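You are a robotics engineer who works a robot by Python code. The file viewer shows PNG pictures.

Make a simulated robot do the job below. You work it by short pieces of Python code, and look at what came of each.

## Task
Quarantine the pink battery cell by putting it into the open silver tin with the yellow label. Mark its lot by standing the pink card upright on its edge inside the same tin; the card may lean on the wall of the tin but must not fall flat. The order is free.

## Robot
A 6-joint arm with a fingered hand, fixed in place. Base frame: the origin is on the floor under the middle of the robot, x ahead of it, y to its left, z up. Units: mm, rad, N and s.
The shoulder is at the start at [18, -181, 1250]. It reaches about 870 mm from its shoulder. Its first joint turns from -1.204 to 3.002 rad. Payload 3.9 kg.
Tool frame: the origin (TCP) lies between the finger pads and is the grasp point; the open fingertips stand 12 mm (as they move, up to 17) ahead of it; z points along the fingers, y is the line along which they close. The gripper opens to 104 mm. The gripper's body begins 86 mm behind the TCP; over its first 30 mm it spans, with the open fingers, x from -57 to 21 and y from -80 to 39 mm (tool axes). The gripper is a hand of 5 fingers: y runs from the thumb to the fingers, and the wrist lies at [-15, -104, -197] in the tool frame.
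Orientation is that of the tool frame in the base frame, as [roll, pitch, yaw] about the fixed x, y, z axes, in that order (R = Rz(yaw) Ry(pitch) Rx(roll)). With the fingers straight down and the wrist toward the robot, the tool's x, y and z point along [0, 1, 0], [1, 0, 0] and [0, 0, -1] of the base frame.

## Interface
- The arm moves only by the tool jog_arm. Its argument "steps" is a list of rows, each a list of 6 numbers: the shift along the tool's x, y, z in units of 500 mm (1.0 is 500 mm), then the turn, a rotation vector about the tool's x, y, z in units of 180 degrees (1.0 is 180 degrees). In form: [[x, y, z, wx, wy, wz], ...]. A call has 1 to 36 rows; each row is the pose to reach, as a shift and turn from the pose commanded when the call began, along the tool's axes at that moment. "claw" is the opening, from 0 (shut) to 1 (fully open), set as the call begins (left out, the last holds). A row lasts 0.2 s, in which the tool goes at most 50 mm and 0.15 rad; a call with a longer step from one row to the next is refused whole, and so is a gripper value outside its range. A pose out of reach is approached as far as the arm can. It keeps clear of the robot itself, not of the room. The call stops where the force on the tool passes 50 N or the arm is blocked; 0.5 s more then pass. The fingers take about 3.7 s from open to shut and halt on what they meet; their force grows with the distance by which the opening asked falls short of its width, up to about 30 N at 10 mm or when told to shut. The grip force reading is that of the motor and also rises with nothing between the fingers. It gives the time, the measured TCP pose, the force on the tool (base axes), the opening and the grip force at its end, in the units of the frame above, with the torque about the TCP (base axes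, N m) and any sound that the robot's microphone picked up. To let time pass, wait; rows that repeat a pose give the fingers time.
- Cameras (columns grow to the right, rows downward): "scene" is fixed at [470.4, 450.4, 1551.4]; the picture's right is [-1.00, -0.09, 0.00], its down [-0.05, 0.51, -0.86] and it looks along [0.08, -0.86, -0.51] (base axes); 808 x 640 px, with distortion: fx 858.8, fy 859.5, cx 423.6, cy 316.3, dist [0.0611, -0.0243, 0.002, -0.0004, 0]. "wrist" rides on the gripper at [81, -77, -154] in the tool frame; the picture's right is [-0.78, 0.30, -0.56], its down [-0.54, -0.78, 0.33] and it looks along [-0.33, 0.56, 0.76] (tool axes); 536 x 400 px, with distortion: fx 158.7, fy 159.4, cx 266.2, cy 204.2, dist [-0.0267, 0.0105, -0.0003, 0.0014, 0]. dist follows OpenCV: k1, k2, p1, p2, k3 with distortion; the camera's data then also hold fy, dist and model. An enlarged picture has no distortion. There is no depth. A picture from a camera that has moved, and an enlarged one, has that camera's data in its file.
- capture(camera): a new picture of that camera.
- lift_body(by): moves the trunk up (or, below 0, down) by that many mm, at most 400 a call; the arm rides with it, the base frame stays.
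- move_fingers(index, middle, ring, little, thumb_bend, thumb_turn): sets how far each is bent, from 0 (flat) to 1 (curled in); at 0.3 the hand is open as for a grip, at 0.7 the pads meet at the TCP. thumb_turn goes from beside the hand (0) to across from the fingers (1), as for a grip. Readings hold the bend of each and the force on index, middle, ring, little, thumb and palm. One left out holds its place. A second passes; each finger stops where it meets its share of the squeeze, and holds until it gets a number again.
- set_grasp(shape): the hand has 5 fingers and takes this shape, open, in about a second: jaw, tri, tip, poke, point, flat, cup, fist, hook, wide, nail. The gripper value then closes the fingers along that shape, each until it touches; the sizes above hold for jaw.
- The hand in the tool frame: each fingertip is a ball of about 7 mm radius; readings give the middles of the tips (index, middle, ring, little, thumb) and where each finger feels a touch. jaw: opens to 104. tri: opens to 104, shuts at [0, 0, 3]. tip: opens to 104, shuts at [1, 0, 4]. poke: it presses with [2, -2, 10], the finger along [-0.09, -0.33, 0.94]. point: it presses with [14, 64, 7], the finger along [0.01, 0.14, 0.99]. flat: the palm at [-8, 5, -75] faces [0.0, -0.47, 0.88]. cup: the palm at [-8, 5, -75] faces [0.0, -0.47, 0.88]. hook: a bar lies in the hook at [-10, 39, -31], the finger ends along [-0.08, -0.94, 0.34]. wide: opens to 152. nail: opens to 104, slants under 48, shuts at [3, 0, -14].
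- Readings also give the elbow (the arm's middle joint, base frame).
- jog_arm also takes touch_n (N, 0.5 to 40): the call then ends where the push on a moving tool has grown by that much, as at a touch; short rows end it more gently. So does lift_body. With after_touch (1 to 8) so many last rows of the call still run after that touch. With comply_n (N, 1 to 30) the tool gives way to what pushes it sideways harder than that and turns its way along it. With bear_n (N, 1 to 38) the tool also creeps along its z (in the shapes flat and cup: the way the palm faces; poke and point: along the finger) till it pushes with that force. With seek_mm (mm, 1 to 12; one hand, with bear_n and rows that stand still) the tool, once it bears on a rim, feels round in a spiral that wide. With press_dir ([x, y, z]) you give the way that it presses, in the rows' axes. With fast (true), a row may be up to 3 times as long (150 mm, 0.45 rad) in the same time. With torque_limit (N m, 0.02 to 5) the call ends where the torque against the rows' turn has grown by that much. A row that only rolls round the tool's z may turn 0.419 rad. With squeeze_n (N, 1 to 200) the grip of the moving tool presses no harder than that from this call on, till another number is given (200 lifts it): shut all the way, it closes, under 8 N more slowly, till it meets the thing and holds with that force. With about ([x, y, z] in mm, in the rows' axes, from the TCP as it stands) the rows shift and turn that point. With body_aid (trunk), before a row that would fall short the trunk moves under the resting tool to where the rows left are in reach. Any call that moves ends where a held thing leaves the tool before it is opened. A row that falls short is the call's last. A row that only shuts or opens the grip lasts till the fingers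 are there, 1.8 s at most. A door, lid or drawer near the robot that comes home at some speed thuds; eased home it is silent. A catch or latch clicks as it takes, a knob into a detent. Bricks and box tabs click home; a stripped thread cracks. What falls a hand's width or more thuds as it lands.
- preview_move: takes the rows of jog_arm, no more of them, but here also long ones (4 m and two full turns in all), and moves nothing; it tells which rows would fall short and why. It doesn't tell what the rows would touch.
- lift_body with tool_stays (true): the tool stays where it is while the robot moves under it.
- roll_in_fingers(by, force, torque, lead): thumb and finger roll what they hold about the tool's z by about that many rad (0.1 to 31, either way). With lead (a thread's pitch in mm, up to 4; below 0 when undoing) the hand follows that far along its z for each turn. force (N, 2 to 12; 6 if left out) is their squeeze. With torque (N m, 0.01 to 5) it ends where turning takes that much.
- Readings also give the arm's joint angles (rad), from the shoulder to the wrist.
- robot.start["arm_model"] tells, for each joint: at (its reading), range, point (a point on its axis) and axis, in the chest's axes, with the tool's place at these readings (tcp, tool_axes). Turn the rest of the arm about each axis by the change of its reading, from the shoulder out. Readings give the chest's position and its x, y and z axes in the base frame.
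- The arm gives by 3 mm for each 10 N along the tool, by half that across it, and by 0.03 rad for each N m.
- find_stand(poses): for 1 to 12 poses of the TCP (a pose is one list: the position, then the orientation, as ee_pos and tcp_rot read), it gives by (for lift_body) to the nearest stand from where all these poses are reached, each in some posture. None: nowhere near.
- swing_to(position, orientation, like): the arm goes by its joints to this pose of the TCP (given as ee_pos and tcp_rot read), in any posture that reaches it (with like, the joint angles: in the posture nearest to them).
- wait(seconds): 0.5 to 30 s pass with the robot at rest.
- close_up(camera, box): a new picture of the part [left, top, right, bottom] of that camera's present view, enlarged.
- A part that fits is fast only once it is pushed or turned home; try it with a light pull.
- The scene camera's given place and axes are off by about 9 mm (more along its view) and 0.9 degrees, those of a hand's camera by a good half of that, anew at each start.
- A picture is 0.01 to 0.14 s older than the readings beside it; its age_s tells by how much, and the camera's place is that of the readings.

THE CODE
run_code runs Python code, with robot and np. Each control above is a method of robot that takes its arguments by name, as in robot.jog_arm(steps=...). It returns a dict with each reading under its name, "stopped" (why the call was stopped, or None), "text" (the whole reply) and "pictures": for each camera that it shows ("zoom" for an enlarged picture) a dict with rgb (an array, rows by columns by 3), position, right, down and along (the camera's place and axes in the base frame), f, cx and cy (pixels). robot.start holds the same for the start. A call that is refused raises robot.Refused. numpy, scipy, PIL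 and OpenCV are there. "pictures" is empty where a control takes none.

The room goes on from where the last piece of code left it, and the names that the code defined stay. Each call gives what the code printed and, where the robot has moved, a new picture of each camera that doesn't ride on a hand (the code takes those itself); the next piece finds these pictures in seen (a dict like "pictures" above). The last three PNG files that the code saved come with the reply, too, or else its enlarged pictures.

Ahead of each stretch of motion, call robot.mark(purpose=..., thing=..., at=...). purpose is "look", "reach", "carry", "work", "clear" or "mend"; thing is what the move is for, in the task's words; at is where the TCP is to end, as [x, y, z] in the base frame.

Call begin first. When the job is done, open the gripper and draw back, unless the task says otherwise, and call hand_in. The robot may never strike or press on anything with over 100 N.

Request:
begin()

```text
The code runs in /workdir/runs/start0.
clock: 0.0
ee_pos: [610.3, 8.5, 1384.8]
tcp_rot: [-3.138, -0.003, 1.57]
wrist_force: [0.7, -0.4, -0.6]
torque: [-0.02, -0.01, 0.03]
opening: 103.9
finger_force: 0.0
shape: jaw
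bend: [0.3, 0.3, 0.3, 0.3, 0.3, 0.97]
finger forces: [0.1, 0.0, 0.0, 0.0, 0.0, 0.0]
fingertips: [[5.9, 57.5, 2.7], [-11.5, 58.5, 4.3], [-28.0, 58.7, -0.1], [-42.8, 57.3, -19.6], [0.0, -59.3, 1.7]]
joint angles: [1.841, -0.41, 0.0, 0.698, -0.164, -1.892, 0.33]
elbow: [301.8, -49.8, 1351.5]
trunk travel left (down, up): [-354.0, 104.0]
chest position: [-19.3, -0.7, 1250.1]
chest axes: [[0.9995, 0.0002, -0.0317], [-0.0002, 1.0, 0.0008], [0.0317, -0.0008, 0.9995]]
at 0 s; pictures: scene
```

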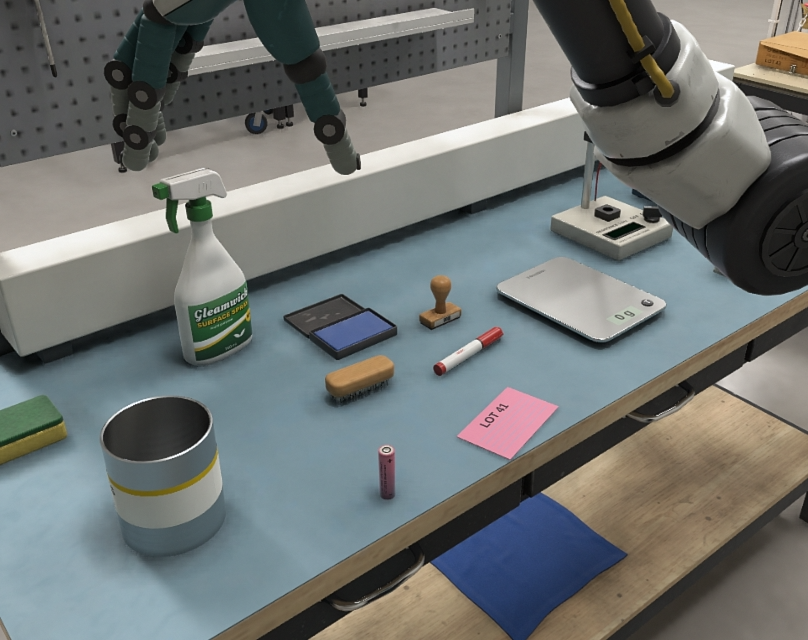

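```python
import numpy as np, cv2, json
from PIL import Image
print({k:v for k,v in robot.start.items() if k not in('pictures','text')})
r=robot.capture(camera='wrist')
W0=r['pictures']['wrist']
print({k:v for k,v in W0.items() if k!='rgb'})
Image.fromarray(W0['rgb']).resize((1340,1000),Image.LANCZOS).save('w0.png')
S0=robot.capture(camera='scene')['pictures']['scene']
print({k:v for k,v in S0.items() if k!='rgb'})
z=robot.close_up(camera='scene',box=[360,360,600,540])['pictures']['zoom']
print({k:v for k,v in z.items() if k!='rgb'}, z['rgb'].shape)
Z0=z
Image.fromarray(z['rgb']).save('z0.png')
z=robot.close_up(camera='scene',box=[50,380,290,570])['pictures']['zoom']
Z1=z
Image.fromarray(z['rgb']).save('z1.png')
```

```text
{'stopped': None, 'clock': 0.0, 'ee_pos': [610.3, 8.5, 1384.8], 'tcp_rot': [-3.138, -0.003, 1.57], 'wrist_force': [0.7, -0.4, -0.6], 'torque': [-0.02, -0.01, 0.03], 'opening': 103.9, 'finger_force': 0.0, 'shape': 'jaw', 'bend': [0.3, 0.3, 0.3, 0.3, 0.3, 0.97], 'finger forces': [0.1, 0.0, 0.0, 0.0, 0.0, 0.0], 'fingertips': [[5.9, 57.5, 2.7], [-11.5, 58.5, 4.3], [-28.0, 58.7, -0.1], [-42.8, 57.3, -19.6], [0.0, -59.3, 1.7]], 'joint angles': [1.841, -0.41, 0.0, 0.698, -0.164, -1.892, 0.33], 'elbow': [301.8, -49.8, 1351.5], 'trunk travel left (down, up)': [-354.0, 104.0], 'chest position': [-19.3, -0.7, 1250.1], 'chest axes': [[0.9995, 0.0002, -0.0317], [-0.0002, 1.0, 0.0008], [0.0317, -0.0008, 0.9995]], 'arm_model': {'at': [1.84167, -0.41085, 0.0, 0.69883, -0.16424, -1.89176, 0.33004], 'range': [[-1.15192, 2.96706], [-0.40143, 2.56563], [0.0, 0.0], [0.03491, 2.51327], [-2.86234, 2.86234], [-2.00713, 2.00713], [-3.00197, 3.00197]], 'point': [[37.6, -110.6, 1.1], [37.6, -180.3, 1.2], [125.2, -140.7, 25.6], [321.7, -48.1, 111.5], [393.6, -10.7, 172.7], [512.8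, -6.0, 351.7], [547.2, -5.9, 308.8]], 'axis': [[0.0, -1.0, 0.0008], [0.2694, -0.0007, -0.963], [0.0, 0.0, 0.0], [0.3846, -0.9167, 0.1083], [0.5026, 0.3064, 0.8084], [0.2529, -0.9463, 0.2014], [0.626, 0.0013, -0.7799]], 'slides': [False, False, False, False, False, False, False], 'tcp': [623.2, 9.3, 157.8], 'tool_axes': [[-0.0001, 1.0, 0.0016], [0.9995, 0.0001, 0.0306], [0.0306, 0.0016, -0.9995]]}}
{'position': array([ 534.1,   88.5, 1539.4]), 'right': array([ 0.2979, -0.778 ,  0.5532]), 'down': array([-0.7779, -0.5338, -0.3317]), 'along': array([ 0.5533, -0.3315, -0.7641]), 'f': 158.7, 'cx': 266.2, 'cy': 204.2, 'fy': 159.4, 'dist': array([-0.0267,  0.0105, -0.0003,  0.0014,  0.    ]), 'model': 'radial', 'age_s': 0.034}
{'position': array([ 470.4,  450.4, 1551.4]), 'right': array([-0.996 , -0.0895,  0.    ]), 'down': array([-0.0455,  0.5061, -0.8613]), 'along': array([ 0.0771, -0.8578, -0.5081]), 'f': 858.8, 'cx': 423.6, 'cy': 316.3, 'fy': 859.5, 'dist': array([ 0.0611, -0.0243,  0.002 , -0.0004,  0.    ]), 'model': 'radial', 'age_s': 0.022}
{'position': array([ 470.4,  450.4, 1551.4]), 'right': array([-0.996 , -0.0895,  0.    ]), 'down': array([-0.0455,  0.5061, -0.8613]), 'along': array([ 0.0771, -0.8578, -0.5081]), 'f': 2897.3, 'cx': 214.4, 'cy': -127.6, 'age_s': 0.022} (641, 808, 3)
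at 0 s; pictures: w0.png, z0.png, z1.png
```

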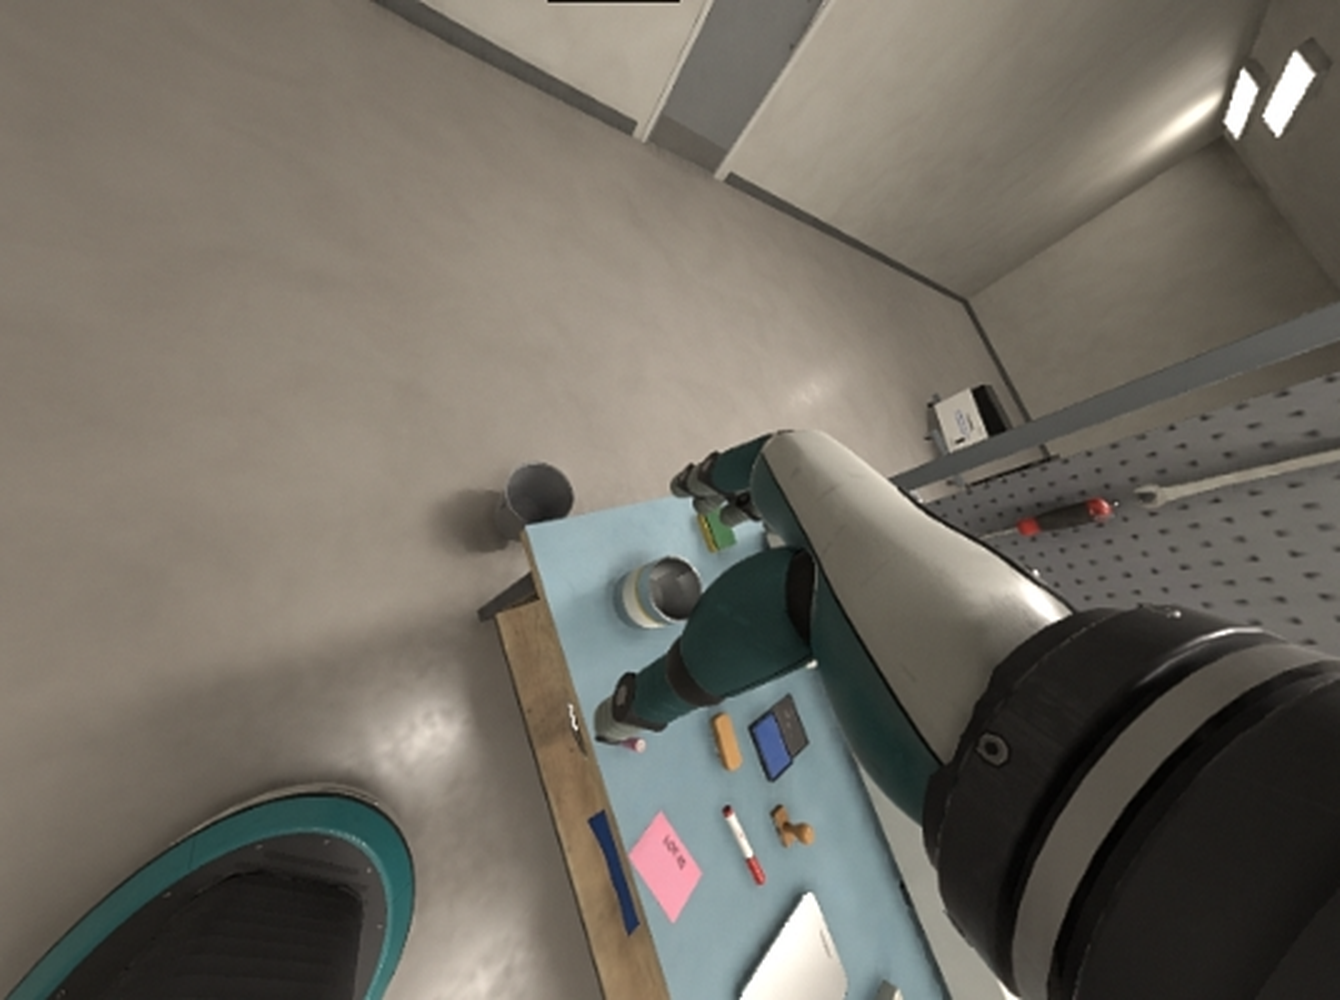

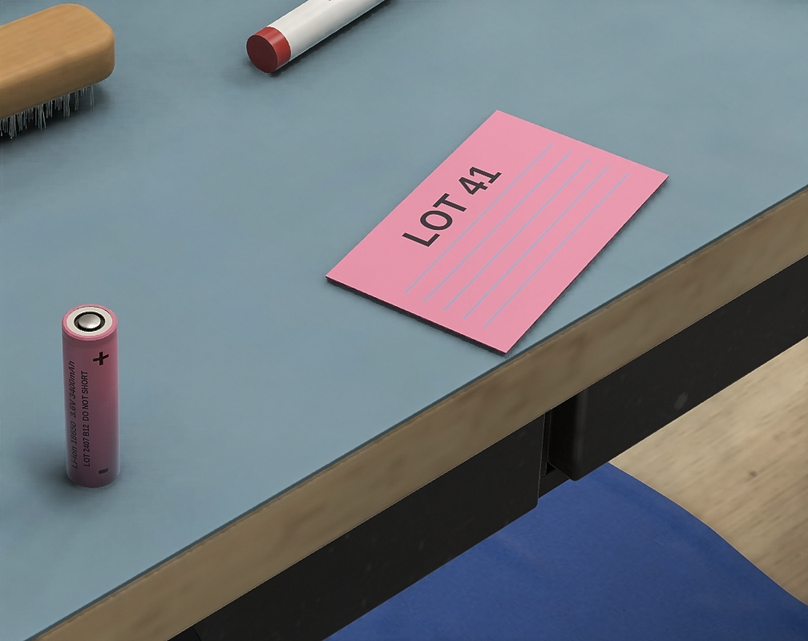

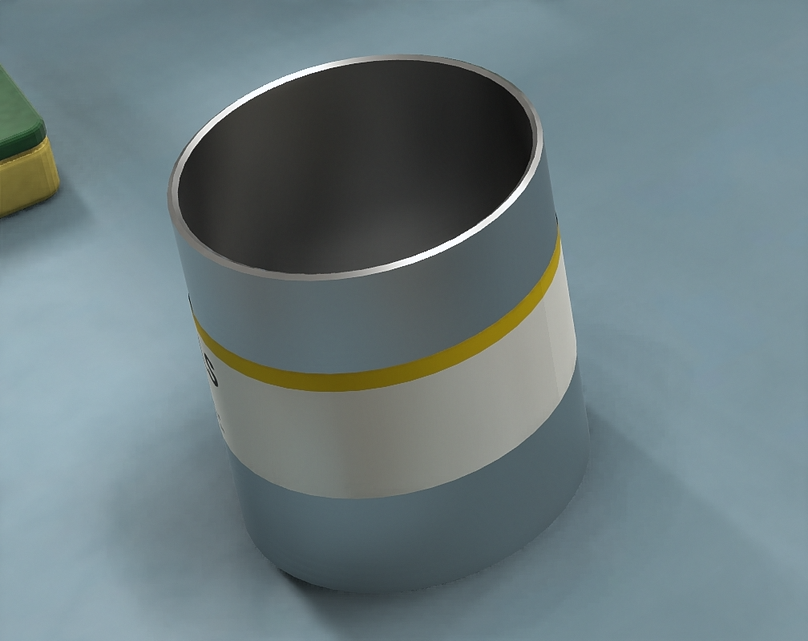

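```python
WZ0=robot.close_up(camera='wrist',box=[220,290,320,390])['pictures']['zoom']
WZ1=robot.close_up(camera='wrist',box=[200,190,300,290])['pictures']['zoom']
for n,z in (('a',WZ0),('b',WZ1)):
    print({k:v for k,v in z.items() if k!='rgb'}, z['rgb'].shape)
    Image.fromarray(z['rgb']).save(n+'.png')
Z2=robot.close_up(camera='scene',box=[445,370,575,475])['pictures']['zoom']
print({k:v for k,v in Z2.items() if k!='rgb'}, Z2['rgb'].shape)
Image.fromarray(Z2['rgb']).save('c.png')
```

```text
{'position': array([ 534.1,   88.5, 1539.4]), 'right': array([ 0.2979, -0.778 ,  0.5532]), 'down': array([-0.7779, -0.5338, -0.3317]), 'along': array([ 0.5533, -0.3315, -0.7641]), 'f': 613.1, 'cx': 254.3, 'cy': -332.5, 'age_s': 0.034} (396, 536, 3)
{'position': array([ 534.1,   88.5, 1539.4]), 'right': array([ 0.2979, -0.778 ,  0.5532]), 'down': array([-0.7779, -0.5338, -0.3317]), 'along': array([ 0.5533, -0.3315, -0.7641]), 'f': 623.7, 'cx': 332.9, 'cy': 55.7, 'age_s': 0.034} (396, 536, 3)
{'position': array([ 470.4,  450.4, 1551.4]), 'right': array([-0.996 , -0.0895,  0.    ]), 'down': array([-0.0455,  0.5061, -0.8613]), 'along': array([ 0.0771, -0.8578, -0.5081]), 'f': 5265.5, 'cx': -124.7, 'cy': -327.9, 'age_s': 0.022} (641, 808, 3)
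at 0 s; pictures: a.png, b.png, c.png
```

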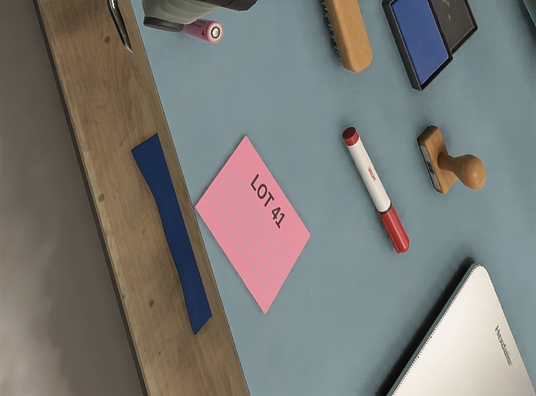

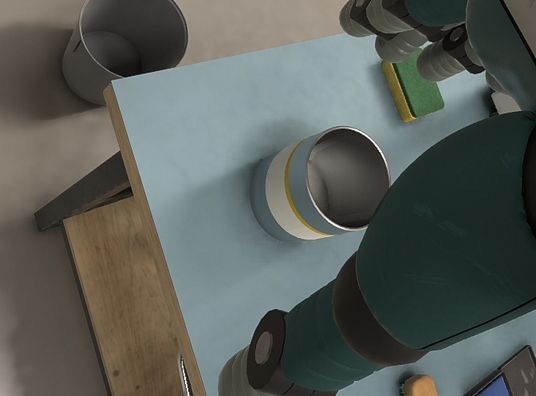

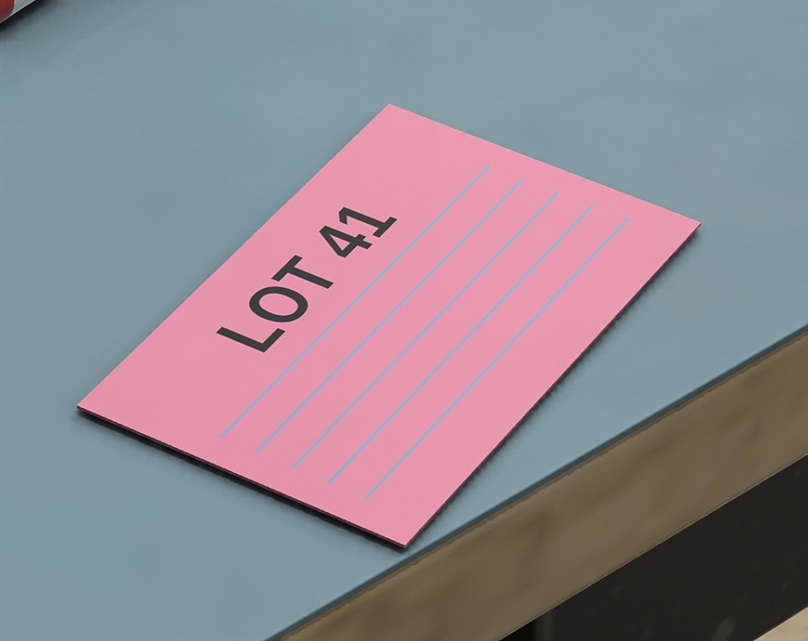

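```python
from scipy.spatial.transform import Rotation as Rot
np.set_printoptions(precision=2,suppress=True,linewidth=150)
def ray(P,u,v):
    if 'dist' in P and P.get('dist') is not None:
        K=np.array([[P['f'],0,P['cx']],[0,P.get('fy',P['f']),P['cy']],[0,0,1.]])
        x,y=cv2.undistortPoints(np.array([[[u,v]]],float),K,np.array(P['dist'],float))[0,0]
    else:
        x=(u-P['cx'])/P['f']; y=(v-P['cy'])/P['f']
    d=x*P['right']+y*P['down']+P['along']
    return np.array(P['position'],float),d/np.linalg.norm(d)
def tri(*rays):
    A=np.zeros((3,3));b=np.zeros(3)
    for o,d in rays:
        M=np.eye(3)-np.outer(d,d);A+=M;b+=M@o
    p=np.linalg.solve(A,b)
    return p,[float(np.linalg.norm(np.cross(p-o,d))) for o,d in rays]
def onz(P,u,v,z):
    o,d=ray(P,u,v);return o+d*(z-o[2])/d[2]
def proj(P,p):
    q=np.array(p,float)-P['position'];c=np.array([q@P['right'],q@P['down'],q@P['along']])
    if P.get('dist') is not None:
        K=np.array([[P['f'],0,P['cx']],[0,P.get('fy',P['f']),P['cy']],[0,0,1.]])
        return cv2.projectPoints(c[None],np.zeros(3),np.zeros(3),K,np.array(P['dist'],float))[0][0,0]
    return np.array([P['cx']+P['f']*c[0]/c[2],P['cy']+P['f']*c[1]/c[2]])
sc=[(77,407),(389,103),(700,223),(405,545)]
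wc=[(246,134),(311,236),(265.5,314),(195.5,207)]
C=[]
for s,w in zip(sc,wc):
    p,e=tri(ray(Z2,*s),ray(WZ0,*w));print(p,e);C.append(p)
C=np.array(C)
print([np.linalg.norm(C[i]-C[(i+1)%4]) for i in range(4)])
print('cell top',tri(ray(Z0,89,320),ray(WZ0,216,32.5)))
print('marker end',tri(ray(Z0,262,53),ray(WZ0,349,133)))
print('tin top',tri(ray(Z1,356,167),ray(WZ1,347,178)))
```

```text
[ 505.8  -362.86  904.52] [1.9074963470092972, 1.9074963470092199]
[ 445.27 -470.72  904.89] [1.5210745495555114, 1.5210745495555422]
[ 381.42 -436.46  902.66] [1.796595337181851, 1.796595337181757]
[ 441.13 -328.84  903.06] [1.297290410090883, 1.2972904100907463]
[np.float64(123.68236341521153), np.float64(72.49414586651247), np.float64(123.07625987003588), np.float64(73.08580867888308)]
cell top (array([ 574.46, -257.16,  966.45]), [0.8226408139862122, 0.8226408139860424])
marker end (array([ 538.01, -488.2 ,  913.85]), [1.9801170209549255, 1.980117020954921])
tin top (array([ 790.53, -196.62, 1026.3 ]), [0.3588520571916756, 0.358852057191635])
at 0 s; pictures: none, as the robot has not moved
```

```python
zt=902
print('edge scene',[onz(Z0,*p,zt) for p in [(26,640),(807,186)]], [onz(S0,*p,zt) for p in [(270,637),(806,290)]])
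print('edge wrist',[onz(WZ0,*p,zt) for p in [(133,0),(249,395)]],[onz(WZ1,*p,zt) for p in [(112,81),(203,395),(340,34)]])
print('cell base',onz(Z0,93,472,zt))
for z in (1015,1020,1026,1030):
    pts=np.array([onz(Z1,*p,z) for p in [(168,200),(543,135),(400,54),(310,281),(200,128),(500,215),(220,262),(500,78),(280,77),(410,264)]])
    A=np.c_[2*pts[:,:2],np.ones(len(pts))];s=np.linalg.lstsq(A,(pts[:,:2]**2).sum(1),rcond=None)[0]
    print(z,s[:2],np.sqrt(s[2]+s[0]**2+s[1]**2),np.linalg.norm(pts[:,:2]-s[:2],axis=1))
pts=np.array([onz(Z1,*p,zt) for p in [(250,535),(290,575),(370,592),(450,582),(520,549),(570,502),(590,450)]])
A=np.c_[2*pts[:,:2],np.ones(len(pts))];s=np.linalg.lstsq(A,(pts[:,:2]**2).sum(1),rcond=None)[0]
print(s[:2],np.sqrt(s[2]+s[0]**2+s[1]**2),np.linalg.norm(pts[:,:2]-s[:2],axis=1))
for n,p in dict(brush=(360,392),spray=(217,350),stamp=(440,320),marker2=(497,337),scale1=(603,347),scale2=(499,295),scale3=(664,310),pad=(338,358),sponge=(65,435)).items(): print(n,onz(S0,*p,zt))
z=robot.close_up(camera='scene',box=[300,360,720,640])['pictures']['zoom'];Z3=z
Image.fromarray(z['rgb']).resize((1212,961)).save('a.png')
z=robot.close_up(camera='scene',box=[80,0,380,200])['pictures']['zoom'];Z4=z
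Image.fromarray(z['rgb']).save('b.png')
print({k:v for k,v in z.items() if k!='rgb'})
z=robot.close_up(camera='wrist',box=[200,140,400,320])['pictures']['zoom'];WZ2=z
Image.fromarray(z['rgb']).resize((1072,792)).save('c.png')
```

```text
edge scene [array([ 584.89, -182.78,  902.  ]), array([ 328.34, -436.59,  902.  ])] [array([656.36, -65.09, 902.  ]), array([ -15.56, -780.17,  902.  ])]
edge wrist [array([ 577.96, -194.11,  902.  ]), array([ 329.95, -436.88,  902.  ])] [array([806.63,  37.69, 902.  ]), array([ 575.04, -188.08,  902.  ]), array([1032.7 , -186.34,  902.  ])]
cell base [ 573.93 -258.58  902.  ]
1015 [ 798.47 -213.43] 54.11180501924574 [53.61 54.07 54.29 54.52 54.27 54.31 53.39 53.21 54.86 54.56]
1020 [ 795.41 -207.24] 53.60740713503373 [53.11 53.57 53.79 54.01 53.77 53.81 52.89 52.71 54.34 54.05]
1026 [ 791.74 -199.81] 53.00212967396504 [52.51 52.96 53.18 53.4  53.16 53.2  52.3  52.12 53.73 53.44]
1030 [ 789.29 -194.86] 52.59861136657684 [52.11 52.56 52.77 53.   52.76 52.79 51.9  51.72 53.32 53.03]
[ 793.55 -203.99] 53.045752726921364 [52.97 53.29 52.71 53.25 53.   53.07 53.03]
brush [ 633.64 -446.85  902.  ]
spray [ 846.86 -528.72  902.  ]
stamp [ 543.85 -637.41  902.  ]
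marker2 [ 459.25 -597.43  902.  ]
scale1 [ 311.22 -584.46  902.  ]
scale2 [ 458.14 -721.26  902.  ]
scale3 [ 211.26 -697.15  902.  ]
pad [ 675.99 -523.27  902.  ]
sponge [ 970.89 -330.45  902.  ]
{'position': array([ 470.4,  450.4, 1551.4]), 'right': array([-1.  , -0.09,  0.  ]), 'down': array([-0.05,  0.51, -0.86]), 'along': array([ 0.08, -0.86, -0.51]), 'f': 2336.5, 'cx': 925.7, 'cy': 905.0, 'age_s': 0.022}
at 0 s; pictures: a.png, b.png, c.png
```

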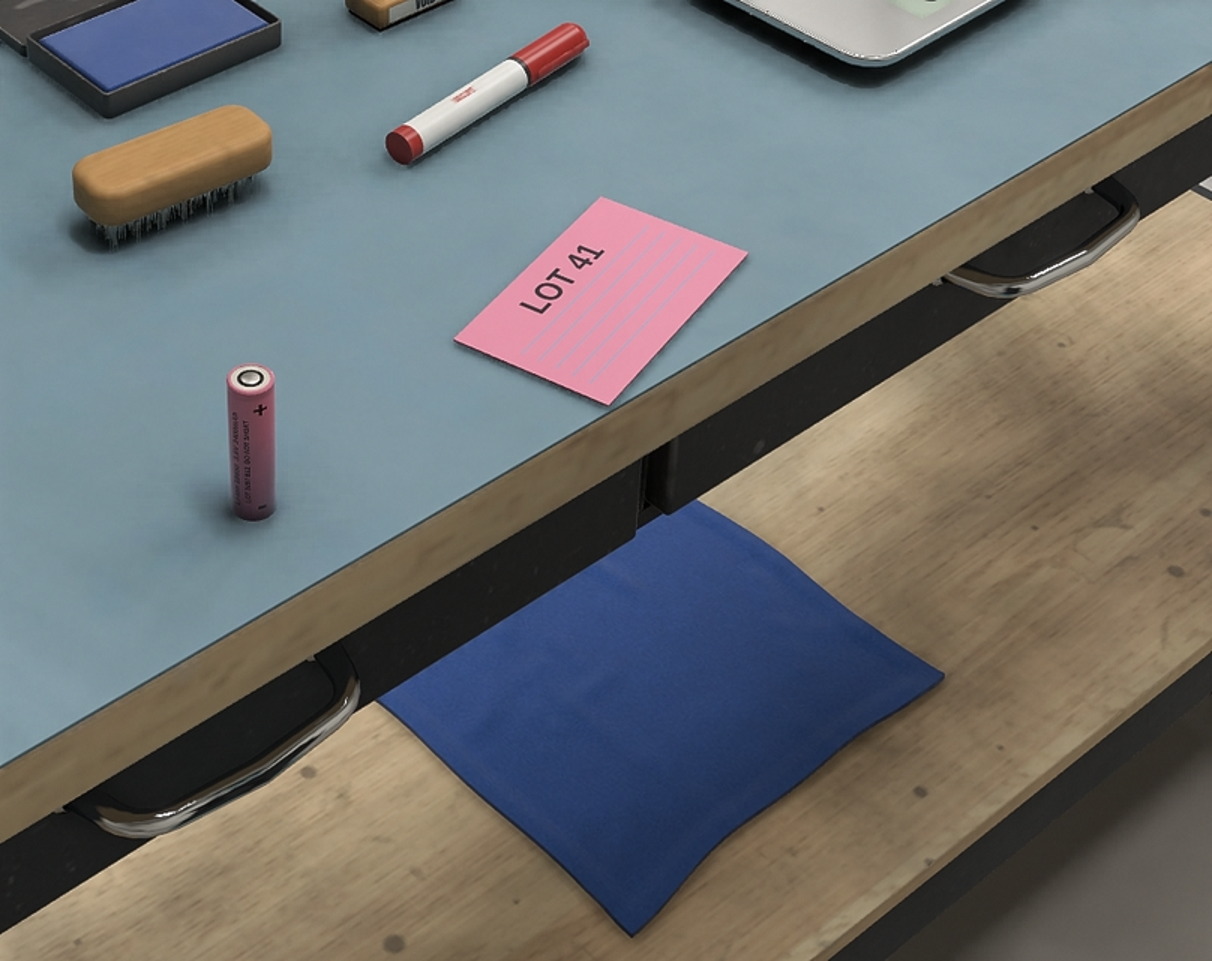

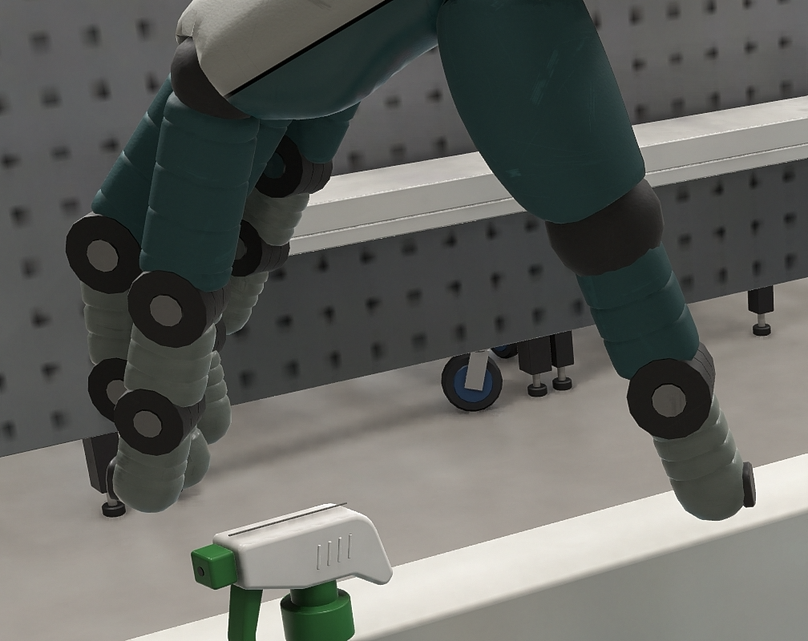

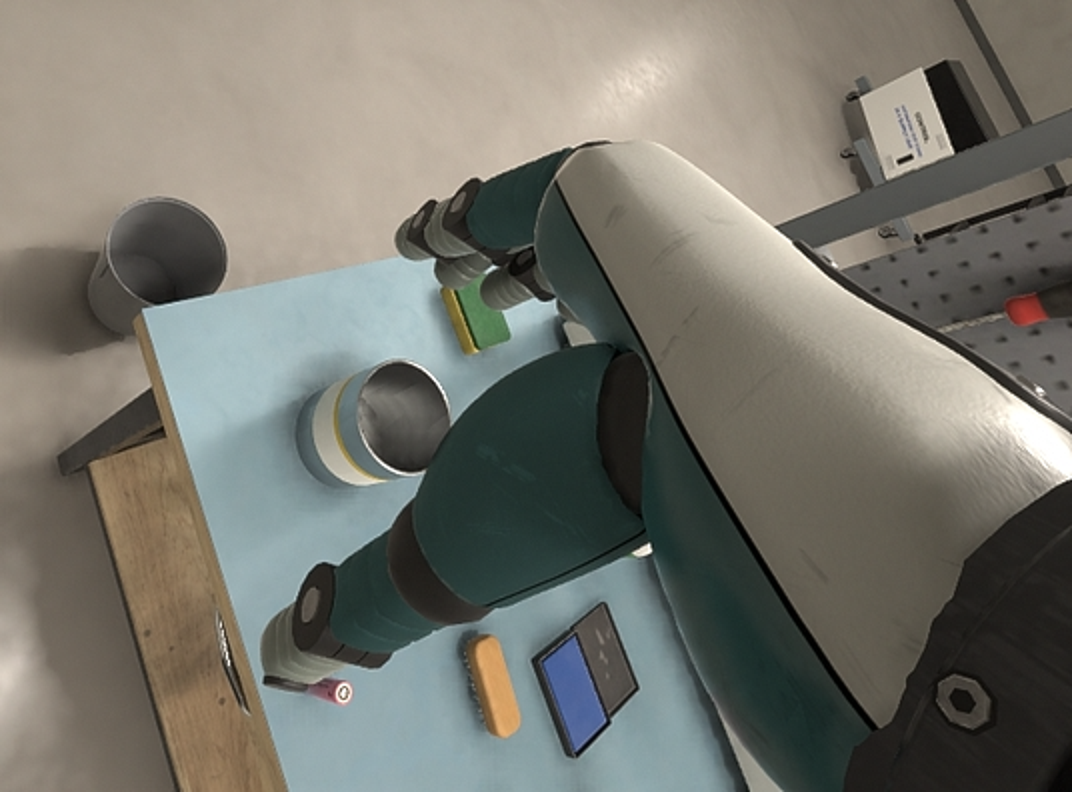

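```python
from scipy.optimize import least_squares
AM=robot.start['arm_model']
st={k:v for k,v in robot.start.items()}
def Rof(r): return Rot.from_euler('xyz',r['tcp_rot']).as_matrix()
def rpy(R): return [float(a) for a in Rot.from_matrix(R).as_euler('xyz')]
def fk(q,chest=None):
    chest=chest or (np.array(st['chest position']),np.array(st['chest axes']).T)
    R=np.eye(3);t=np.zeros(3);pts=[]
    for i in range(7):
        a=np.array(AM['axis'][i]);p=np.array(AM['point'][i]);pts.append(R@p+t)
        if np.linalg.norm(a)<.1: continue
        Ri=Rot.from_rotvec(a/np.linalg.norm(a)*(q[i]-AM['at'][i])).as_matrix()
        t=t+R@(p-Ri@p);R=R@Ri
    P=R@np.array(AM['tcp'])+t;Rt=R@np.array(AM['tool_axes']).T
    return chest[0]+chest[1]@P,chest[1]@Rt,[chest[0]+chest[1]@p for p in pts]
idx=[0,1,3,4,5,6]
lo=np.array(AM['range'])[idx,0]-.02;hi=np.array(AM['range'])[idx,1]+.02
def ik(P,R,q0,chest=None):
    def full(x):
        q=np.zeros(7);q[idx]=x;return q
    def f(x):
        p,r,_=fk(full(x),chest);return np.r_[p-P,200*Rot.from_matrix(r@R.T).as_rotvec()]
    s=least_squares(f,np.clip(np.array(q0)[idx],lo+1e-4,hi-1e-4),bounds=(lo,hi))
    return full(s.x),np.linalg.norm(s.fun)
def Rtool(head,tilt=0,roll=0):
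    # head: heading of tool y when down (deg); tilt: z lifted toward heading
    R0=np.array([[0,1,0],[1,0,0],[0,0,-1.]]).T
    return Rot.from_euler('z',head,degrees=True).as_matrix()@Rot.from_euler('y',-tilt,degrees=True).as_matrix()@R0@Rot.from_euler('y',roll,degrees=True).as_matrix()
def pose(P,R): return [float(x) for x in P]+rpy(R)
print(fk(st['joint angles'])[:2])
tests={'cell':([574,-258,957],Rtool(0)),'cell-30':([574,-258,957],Rtool(-30)),'tin0':([792,-190,985],Rtool(0)),'tin0hi':([792,-190,1150],Rtool(0)),'tin10':([792,-190,985],Rtool(0,10)),'tin20':([792,-190,985],Rtool(0,20)),
'drag0':([435,-415,912],Rtool(-119)),'drag1':([455,-370,912],Rtool(-55)),'drag0b':([435,-415,912],Rtool(61)),'pinch':([420,-320,903],Rtool(-50,90)),'pinch75':([420,-320,903],Rtool(-50,75))}
for n,(P,R) in tests.items():
    q,e=ik(np.array(P,float),R,st['joint angles'])
    r=robot.find_stand(poses=[pose(P,R)])
    print(n,q,round(e,1),fk(q)[2][3],r['text'])
```

```text
(array([ 608.82,    8.1 , 1387.43]), array([[ 0.,  1., -0.],
       [ 1., -0.,  0.],
       [ 0., -0., -1.]]))
cell [ 0.58  0.1   0.    1.71  0.09 -1.61  0.01] 0.0 [ 215.66 -212.45  984.5 ] by: 0.0
cell-30 [ 0.6  -0.06  0.    1.61 -0.37 -1.61  0.42] 0.0 [ 222.25 -160.93  988.4 ] by: 0.0
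tin0 [ 1.39 -0.06  0.    0.17 -0.07 -0.81  0.09] 25.0 [ 347.7  -160.81 1211.3 ] by: None
tin0hi [ 1.64 -0.06  0.    0.18 -0.05 -1.06  0.08] 25.9 [ 347.01 -160.82 1294.02] by: None
tin10 [ 1.37 -0.06  0.    0.17 -0.08 -0.69  0.09] 3.0 [ 346.7  -161.37 1203.34] by: -200.0
tin20 [ 1.08 -0.06  0.    0.67 -0.1  -0.73  0.07] 0.0 [ 320.27 -159.81 1112.94] by: -200.0
drag0 [ 0.48  0.2   0.    1.47 -0.57 -2.03  1.7 ] 32.3 [ 186.24 -245.5   970.6 ] by: -200.0
drag1 [ 0.27  0.23  0.    1.9  -0.3  -1.74  0.84] 0.0 [ 124.45 -255.2   943.97] by: 0.0
drag0b [ 0.25  0.98  0.    1.65  1.53 -1.46 -0.96] 0.0 [  87.87 -455.69 1076.5 ] by: 0.0
pinch [-0.11  0.1   0.    1.27 -2.37 -1.34  2.38] 0.0 [   2.51 -214.81  919.81] by: 0.0
pinch75 [-0.2   0.05  0.    1.51 -2.16 -1.09  2.17] 0.0 [ -27.38 -197.53  921.28] by: 0.0
at 0 s; pictures: scene
```

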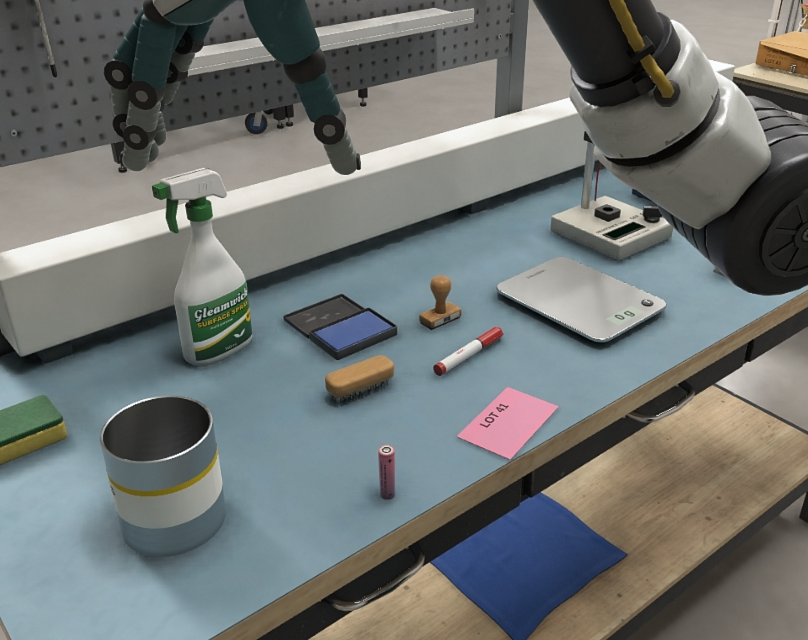

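```python
cmdP=np.array(st['ee_pos'],float);cmdR=Rof(st)
def rows_for(path,P0=None,R0=None):
    P0=cmdP if P0 is None else P0;R0=cmdR if R0 is None else R0
    return [[float(x) for x in np.r_[R0.T@(np.array(P)-P0)/500,Rot.from_matrix(R0.T@R).as_rotvec()/np.pi]] for P,R in path]
for tilt in (5,8,12,16,20,25,30):
    for z in (985,1030,1090,1150):
        P=np.array([792,-188,z]);R=Rtool(0,tilt)
        w=P+R@np.array([-15,-104,-197])
        r=robot.find_stand(poses=[pose(P,R)])
        pv=robot.preview_move(steps=rows_for([(P,R)]))
        print(tilt,z,w,round(np.linalg.norm(w-[18,-181,1250])),r['text'],'|',pv['text'][:300].replace('\n',' '))
```

```text
5 985 [ 671.23 -203.   1172.19] 658 by: -200.0 | would fall short: row 1 (row 1: the arm is stretched; short by 39.0 mm and 0.0 rad; the last pose is in reach with the trunk moved by -100.0 mm; with body_aid the robot looks for a place from which the rows are in reach) fingertips at the last pose, as now bent (base frame): [[850.0, -182.0, 990.0],
5 1030 [ 671.23 -203.   1217.19] 654 by: None | would fall short: row 1 (row 1: the arm is stretched; short by 33.0 mm and 0.0 rad; the last pose is in reach with the trunk moved by -100.0 mm; with body_aid the robot looks for a place from which the rows are in reach) fingertips at the last pose, as now bent (base frame): [[850.0, -182.0, 1035.0]
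5 1090 [ 671.23 -203.   1277.19] 654 by: None | would fall short: row 1 (row 1: the arm is stretched; short by 34.0 mm and 0.0 rad; no clear posture reaches the last pose from here; it does with the tool turned by [0.0, -0.524, 0.0] rad about the base axes; with body_aid the robot looks for a place from which the rows are in reach) fingertips at 
5 1150 [ 671.23 -203.   1337.19] 659 by: None | would fall short: row 1 (row 1: the arm is stretched; short by 53.0 mm and 0.017 rad; no clear posture reaches the last pose from here; it does with the tool turned by [0.367, -0.367, 0.035] rad about the base axes; with body_aid the robot looks for a place from which the rows are in reach) fingerti
8 985 [ 661.6  -203.   1165.61] 649 by: -200.0 | would fall short: row 1 (row 1: the arm is stretched; short by 19.0 mm and 0.0 rad; the last pose is in reach with the trunk moved by -50.0 mm; with body_aid the robot looks for a place from which the rows are in reach) fingertips at the last pose, as now bent (base frame): [[850.0, -182.0, 993.0], 
8 1030 [ 661.6  -203.   1210.61] 645 by: -200.0 | would fall short: row 1 (row 1: the arm is stretched; short by 8.0 mm and 0.0 rad; the last pose is in reach with the trunk moved by -50.0 mm; with body_aid the robot looks for a place from which the rows are in reach) fingertips at the last pose, as now bent (base frame): [[850.0, -182.0, 1038.0], 
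8 1090 [ 661.6  -203.   1270.61] 644 by: None | would fall short: row 1 (row 1: the arm is stretched; short by 8.0 mm and 0.0 rad; the last pose is in reach with the trunk moved by -50.0 mm; with body_aid the robot looks for a place from which the rows are in reach) fingertips at the last pose, as now bent (base frame): [[849.0, -182.0, 1098.0], 
8 1150 [ 661.6  -203.   1330.61] 649 by: None | would fall short: row 1 (row 1: joint 3 at its end (1 is at the shoulder); short by 23.0 mm and 0.0 rad; no clear posture reaches the last pose from here; it does with the tool turned by [0.0, -0.262, 0.0] rad about the base axes; with body_aid the robot looks for a place from which the rows are in 
12 985 [ 649.31 -203.   1156.07] 639 by: -200.0 | every row is in reach fingertips at the last pose, as now bent (base frame): [[849.0, -182.0, 997.0], [850.0, -199.0, 996.0], [850.0, -216.0, 1000.0], [844.0, -231.0, 1018.0], [735.0, -188.0, 973.0]]
12 1030 [ 649.31 -203.   1201.07] 634 by: -200.0 | every row is in reach fingertips at the last pose, as now bent (base frame): [[849.0, -182.0, 1042.0], [850.0, -199.0, 1041.0], [849.0, -216.0, 1045.0], [843.0, -231.0, 1063.0], [734.0, -188.0, 1018.0]]
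12 1090 [ 649.31 -203.   1261.07] 632 by: None | every row is in reach fingertips at the last pose, as now bent (base frame): [[849.0, -182.0, 1102.0], [850.0, -199.0, 1101.0], [849.0, -216.0, 1105.0], [843.0, -231.0, 1123.0], [734.0, -188.0, 1078.0]]
12 1150 [ 649.31 -203.   1321.07] 636 by: None | every row is in reach fingertips at the last pose, as now bent (base frame): [[849.0, -182.0, 1162.0], [850.0, -199.0, 1161.0], [849.0, -216.0, 1165.0], [843.0, -231.0, 1183.0], [734.0, -188.0, 1138.0]]
16 985 [ 637.73 -203.   1145.7 ] 629 by: -200.0 | every row is in reach fingertips at the last pose, as now bent (base frame): [[848.0, -182.0, 1001.0], [850.0, -199.0, 1000.0], [849.0, -216.0, 1004.0], [841.0, -231.0, 1022.0], [736.0, -188.0, 969.0]]
16 1030 [ 637.73 -203.   1190.7 ] 623 by: -200.0 | every row is in reach fingertips at the last pose, as now bent (base frame): [[848.0, -182.0, 1046.0], [850.0, -199.0, 1045.0], [848.0, -216.0, 1049.0], [841.0, -231.0, 1067.0], [736.0, -188.0, 1014.0]]
16 1090 [ 637.73 -203.   1250.7 ] 620 by: -100.0 | every row is in reach fingertips at the last pose, as now bent (base frame): [[848.0, -182.0, 1106.0], [849.0, -199.0, 1105.0], [848.0, -216.0, 1109.0], [841.0, -231.0, 1127.0], [735.0, -188.0, 1074.0]]
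16 1150 [ 637.73 -203.   1310.7 ] 623 by: None | every row is in reach fingertips at the last pose, as now bent (base frame): [[848.0, -182.0, 1166.0], [849.0, -199.0, 1165.0], [848.0, -216.0, 1169.0], [841.0, -231.0, 1187.0], [735.0, -188.0, 1134.0]]
20 985 [ 626.89 -203.   1134.55] 620 by: -200.0 | every row is in reach fingertips at the last pose, as now bent (base frame): [[847.0, -182.0, 1005.0], [849.0, -199.0, 1004.0], [847.0, -216.0, 1008.0], [839.0, -231.0, 1025.0], [737.0, -188.0, 965.0]]
20 1030 [ 626.89 -203.   1179.55] 613 by: -200.0 | every row is in reach fingertips at the last pose, as now bent (base frame): [[847.0, -182.0, 1050.0], [848.0, -199.0, 1049.0], [847.0, -216.0, 1053.0], [839.0, -231.0, 1070.0], [737.0, -188.0, 1010.0]]
20 1090 [ 626.89 -203.   1239.55] 609 by: -100.0 | every row is in reach fingertips at the last pose, as now bent (base frame): [[847.0, -182.0, 1110.0], [848.0, -199.0, 1109.0], [847.0, -216.0, 1113.0], [839.0, -231.0, 1130.0], [737.0, -188.0, 1070.0]]
20 1150 [ 626.89 -203.   1299.55] 611 by: 0.0 | every row is in reach fingertips at the last pose, as now bent (base frame): [[847.0, -182.0, 1170.0], [848.0, -199.0, 1169.0], [847.0, -216.0, 1173.0], [839.0, -231.0, 1190.0], [737.0, -188.0, 1130.0]]
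25 985 [ 614.49 -203.   1119.59] 611 by: -300.0 | every row is in reach fingertips at the last pose, as now bent (base frame): [[846.0, -182.0, 1009.0], [847.0, -199.0, 1009.0], [845.0, -216.0, 1013.0], [835.0, -231.0, 1029.0], [739.0, -188.0, 961.0]]
25 1030 [ 614.49 -203.   1164.59] 603 by: -200.0 | every row is in reach fingertips at the last pose, as now bent (base frame): [[845.0, -182.0, 1054.0], [847.0, -199.0, 1054.0], [845.0, -216.0, 1058.0], [835.0, -231.0, 1074.0], [739.0, -188.0, 1006.0]]
25 1090 [ 614.49 -203.   1224.59] 597 by: -200.0 | every row is in reach fingertips at the last pose, as now bent (base frame): [[845.0, -182.0, 1114.0], [847.0, -199.0, 1114.0], [845.0, -216.0, 1118.0], [835.0, -231.0, 1134.0], [739.0, -188.0, 1066.0]]
25 1150 [ 614.49 -203.   1284.59] 598 by: -100.0 | every row is in reach fingertips at the last pose, as now bent (base frame): [[845.0, -182.0, 1174.0], [847.0, -199.0, 1174.0], [845.0, -216.0, 1178.0], [835.0, -231.0, 1194.0], [739.0, -188.0, 1126.0]]
30 985 [ 603.43 -203.   1103.61] 604 by: -300.0 | every row is in reach fingertips at the last pose, as now bent (base frame): [[843.0, -182.0, 1014.0], [845.0, -199.0, 1014.0], [843.0, -216.0, 1017.0], [832.0, -231.0, 1033.0], [742.0, -188.0, 956.0]]
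30 1030 [ 603.43 -203.   1148.61] 595 by: -200.0 | every row is in reach fingertips at the last pose, as now bent (base frame): [[843.0, -182.0, 1059.0], [845.0, -199.0, 1059.0], [843.0, -216.0, 1062.0], [832.0, -231.0, 1078.0], [742.0, -188.0, 1001.0]]
30 1090 [ 603.43 -203.   1208.61] 587 by: -200.0 | every row is in reach fingertips at the last pose, as now bent (base frame): [[843.0, -182.0, 1119.0], [845.0, -199.0, 1119.0], [843.0, -216.0, 1122.0], [831.0, -231.0, 1138.0], [742.0, -188.0, 1061.0]]
30 1150 [ 603.43 -203.   1268.61] 586 by: -100.0 | every row is in reach fingertips at the last pose, as now bent (base frame): [[843.0, -182.0, 1179.0], [845.0, -199.0, 1179.0], [843.0, -216.0, 1182.0], [831.0, -231.0, 1198.0], [741.0, -188.0, 1121.0]]
at 0 s; pictures: scene
```

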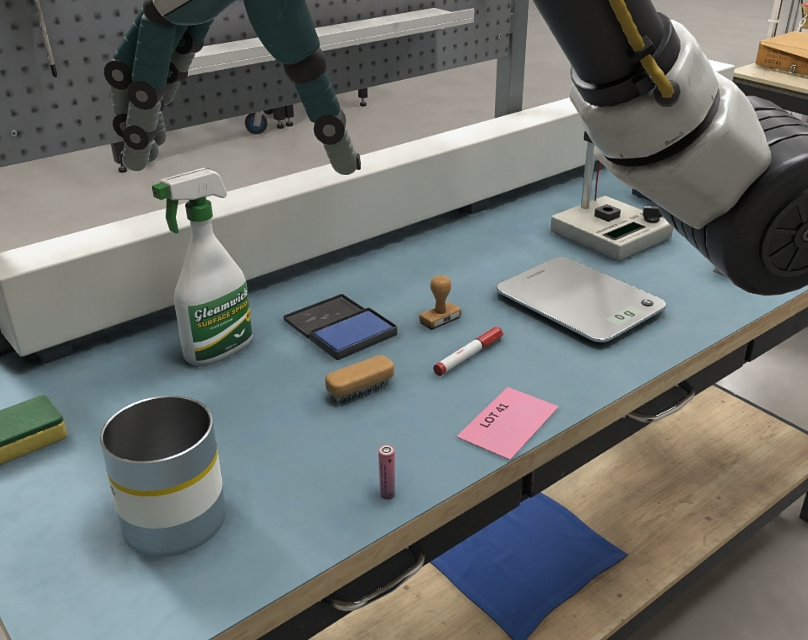

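```python
for k in ('right','down','along'): Z4[k]=S0[k]
def ontoolx(P,u,v,x,TP,TR):
    o,d=ray(P,u,v);o=TR.T@(o-TP);d=TR.T@d;return o+d*(x-o[0])/d[0]
TP=np.array(st['ee_pos']);TR=Rof(st)
for i,t in enumerate(st['fingertips']): print(i,proj(Z4,TP+TR@np.array(t)))
for n,(u,v,x) in dict(itip=(148,481,6),idip=(147,425,15),ipip=(163,311,18),imcp=(212,75,13),mpip=(99,255,-1),mdip=(118,390,-3),ttip=(711,485,0),tip=(668,400,10),tmcp=(603,222,0),tbase=(505,20,0),lpip=(272,166,-38)).items():
    print(n,ontoolx(Z4,u,v,x,TP,TR))
for i,t in enumerate(st['fingertips']): print(i,2*proj(WZ2,TP+TR@np.array(t)))
print({k:v for k,v in WZ2.items() if k!='rgb'})
```

```text
0 [151.18 493.71]
1 [178.91 471.66]
2 [202.6  425.72]
3 [218.85 316.48]
4 [723.51 495.36]
itip [ 6.   57.66 -0.06]
idip [ 15.    51.73 -15.01]
ipip [ 18.    43.25 -38.62]
imcp [ 13.    28.66 -80.79]
mpip [ -1.    62.56 -43.8 ]
mdip [ -3.    64.63 -15.92]
ttip [  0.   -56.84  -0.43]
tip [ 10.   -51.2  -21.13]
tmcp [  0.   -38.65 -52.4 ]
tbase [ -0.   -23.12 -88.7 ]
lpip [-38.    38.93 -52.89]
0 [420.17 242.74]
1 [458.45 271.7 ]
2 [504.   293.58]
3 [579.18 302.17]
4 [302.27 643.3 ]
{'position': array([ 534.1,   88.5, 1539.4]), 'right': array([ 0.3 , -0.78,  0.55]), 'down': array([-0.78, -0.53, -0.33]), 'along': array([ 0.55, -0.33, -0.76]), 'f': 345.4, 'cx': 193.7, 'cy': 140.6, 'age_s': 0.034}
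at 0 s; pictures: none, as the robot has not moved
```

```python
base=[pose([792,-188,985],Rtool(0,10))]
for n,(P,R) in {'cell':([574,-258,957],Rtool(0,10)),'cellhi':([574,-258,1080],Rtool(0,10)),'drag-79':([435,-415,912],Rtool(-79)),'drag-29':([435,-415,912],Rtool(-29)),'drag-20':([455,-370,912],Rtool(-20)),'drag30':([455,-370,912],Rtool(30)),'pinch':([420,-320,903],Rtool(-55,90)),'pinch75':([420,-320,903],Rtool(-55,75)),'pre':([380,-265,903],Rtool(-55,85)),'tincard':([785,-195,1150],Rtool(0,15))}.items():
    out=[]
    for dz,dx,pit in ((0,0,0),(-100,25,4),(-200,50,8)):
        ch=(np.array(st['chest position'])+[dx,0,dz],Rot.from_euler('y',pit,degrees=True).as_matrix()@np.array(st['chest axes']).T)
        q,e=ik(np.array(P,float),R,st['joint angles'],ch);out.append((q,round(e)))
    print(n,robot.find_stand(poses=base+[pose(P,R)])['text'],out)
```

```text
cell by: -200.0 [(array([ 0.46,  0.11,  0.  ,  1.83,  0.1 , -1.44,  0.03]), 0), (array([ 0.68,  0.13,  0.  ,  2.  ,  0.13, -1.76,  0.06]), 0), (array([ 0.97,  0.16,  0.  ,  2.08,  0.18, -2.03,  0.09]), 7)]
cellhi by: None [(array([ 0.71,  0.12,  0.  ,  1.9 ,  0.12, -1.76,  0.04]), 0), (array([ 1.01,  0.12,  0.  ,  1.95,  0.14, -2.03,  0.05]), 2), (array([ 1.21,  0.3 ,  0.  ,  2.01,  0.45, -2.03,  0.21]), 47)]
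drag-79 by: -200.0 [(array([ 0.31,  0.3 ,  0.  ,  1.8 , -0.36, -1.9 ,  1.17]), 0), (array([ 0.45,  0.31,  0.  ,  1.99, -0.48, -2.03,  1.  ]), 30), (array([ 0.7 ,  0.17,  0.  ,  2.06, -0.87, -2.03,  0.65]), 70)]
drag-29 by: None [(array([ 0.01,  0.72,  0.  ,  2.06,  0.31, -1.46,  0.78]), 0), (array([-0.01,  1.29,  0.  ,  2.29,  0.69, -1.45,  1.2 ]), 7), (array([ 0.43,  1.33,  0.  ,  2.35,  0.96, -1.78,  1.15]), 21)]
drag-20 by: -200.0 [(array([ 0.12,  0.52,  0.  ,  2.05,  0.25, -1.52,  0.53]), 0), (array([ 0.25,  0.82,  0.  ,  2.28,  0.53, -1.73,  0.76]), 0), (array([ 0.41,  1.33,  0.  ,  2.4 ,  1.  , -1.65,  1.09]), 3)]
drag30 by: -300.0 [(array([ 0.1 ,  0.9 ,  0.  ,  1.94,  1.1 , -1.23, -0.23]), 0), (array([-0.01,  1.55,  0.  ,  2.11,  1.49, -0.86,  0.02]), 4), (array([ 0.38,  1.62,  0.  ,  2.13,  1.72, -1.14,  0.03]), 17)]
pinch by: -200.0 [(array([-0.07,  0.07,  0.  ,  1.23, -2.35, -1.4 ,  2.31]), 0), (array([-0.14,  0.09,  0.  ,  1.7 , -2.26, -1.19,  2.06]), 0), (array([-0.12,  0.1 ,  0.  ,  2.06, -2.11, -1.01,  1.76]), 0)]
pinch75 by: None [(array([-0.16,  0.01,  0.  ,  1.47, -2.15, -1.16,  2.11]), 0), (array([-0.18, -0.01,  0.  ,  1.87, -2.03, -1.  ,  1.81]), 0), (array([-0.1 , -0.09,  0.  ,  2.2 , -1.87, -0.84,  1.43]), 0)]
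pre by: None [(array([-0.22, -0.08,  0.  ,  1.41, -2.42, -1.34,  2.25]), 0), (array([-0.29, -0.13,  0.  ,  1.85, -2.4 , -1.1 ,  2.05]), 0), (array([-0.29, -0.23,  0.  ,  2.22, -2.38, -0.85,  1.86]), 0)]
tincard by: None [(array([ 1.37, -0.06,  0.  ,  0.69, -0.06, -1.12,  0.05]), 0), (array([ 1.58, -0.06,  0.  ,  0.75, -0.05, -1.33,  0.04]), 0), (array([ 1.9 , -0.05,  0.  ,  0.59, -0.04, -1.41,  0.05]), 0)]
at 0 s; pictures: scene
```

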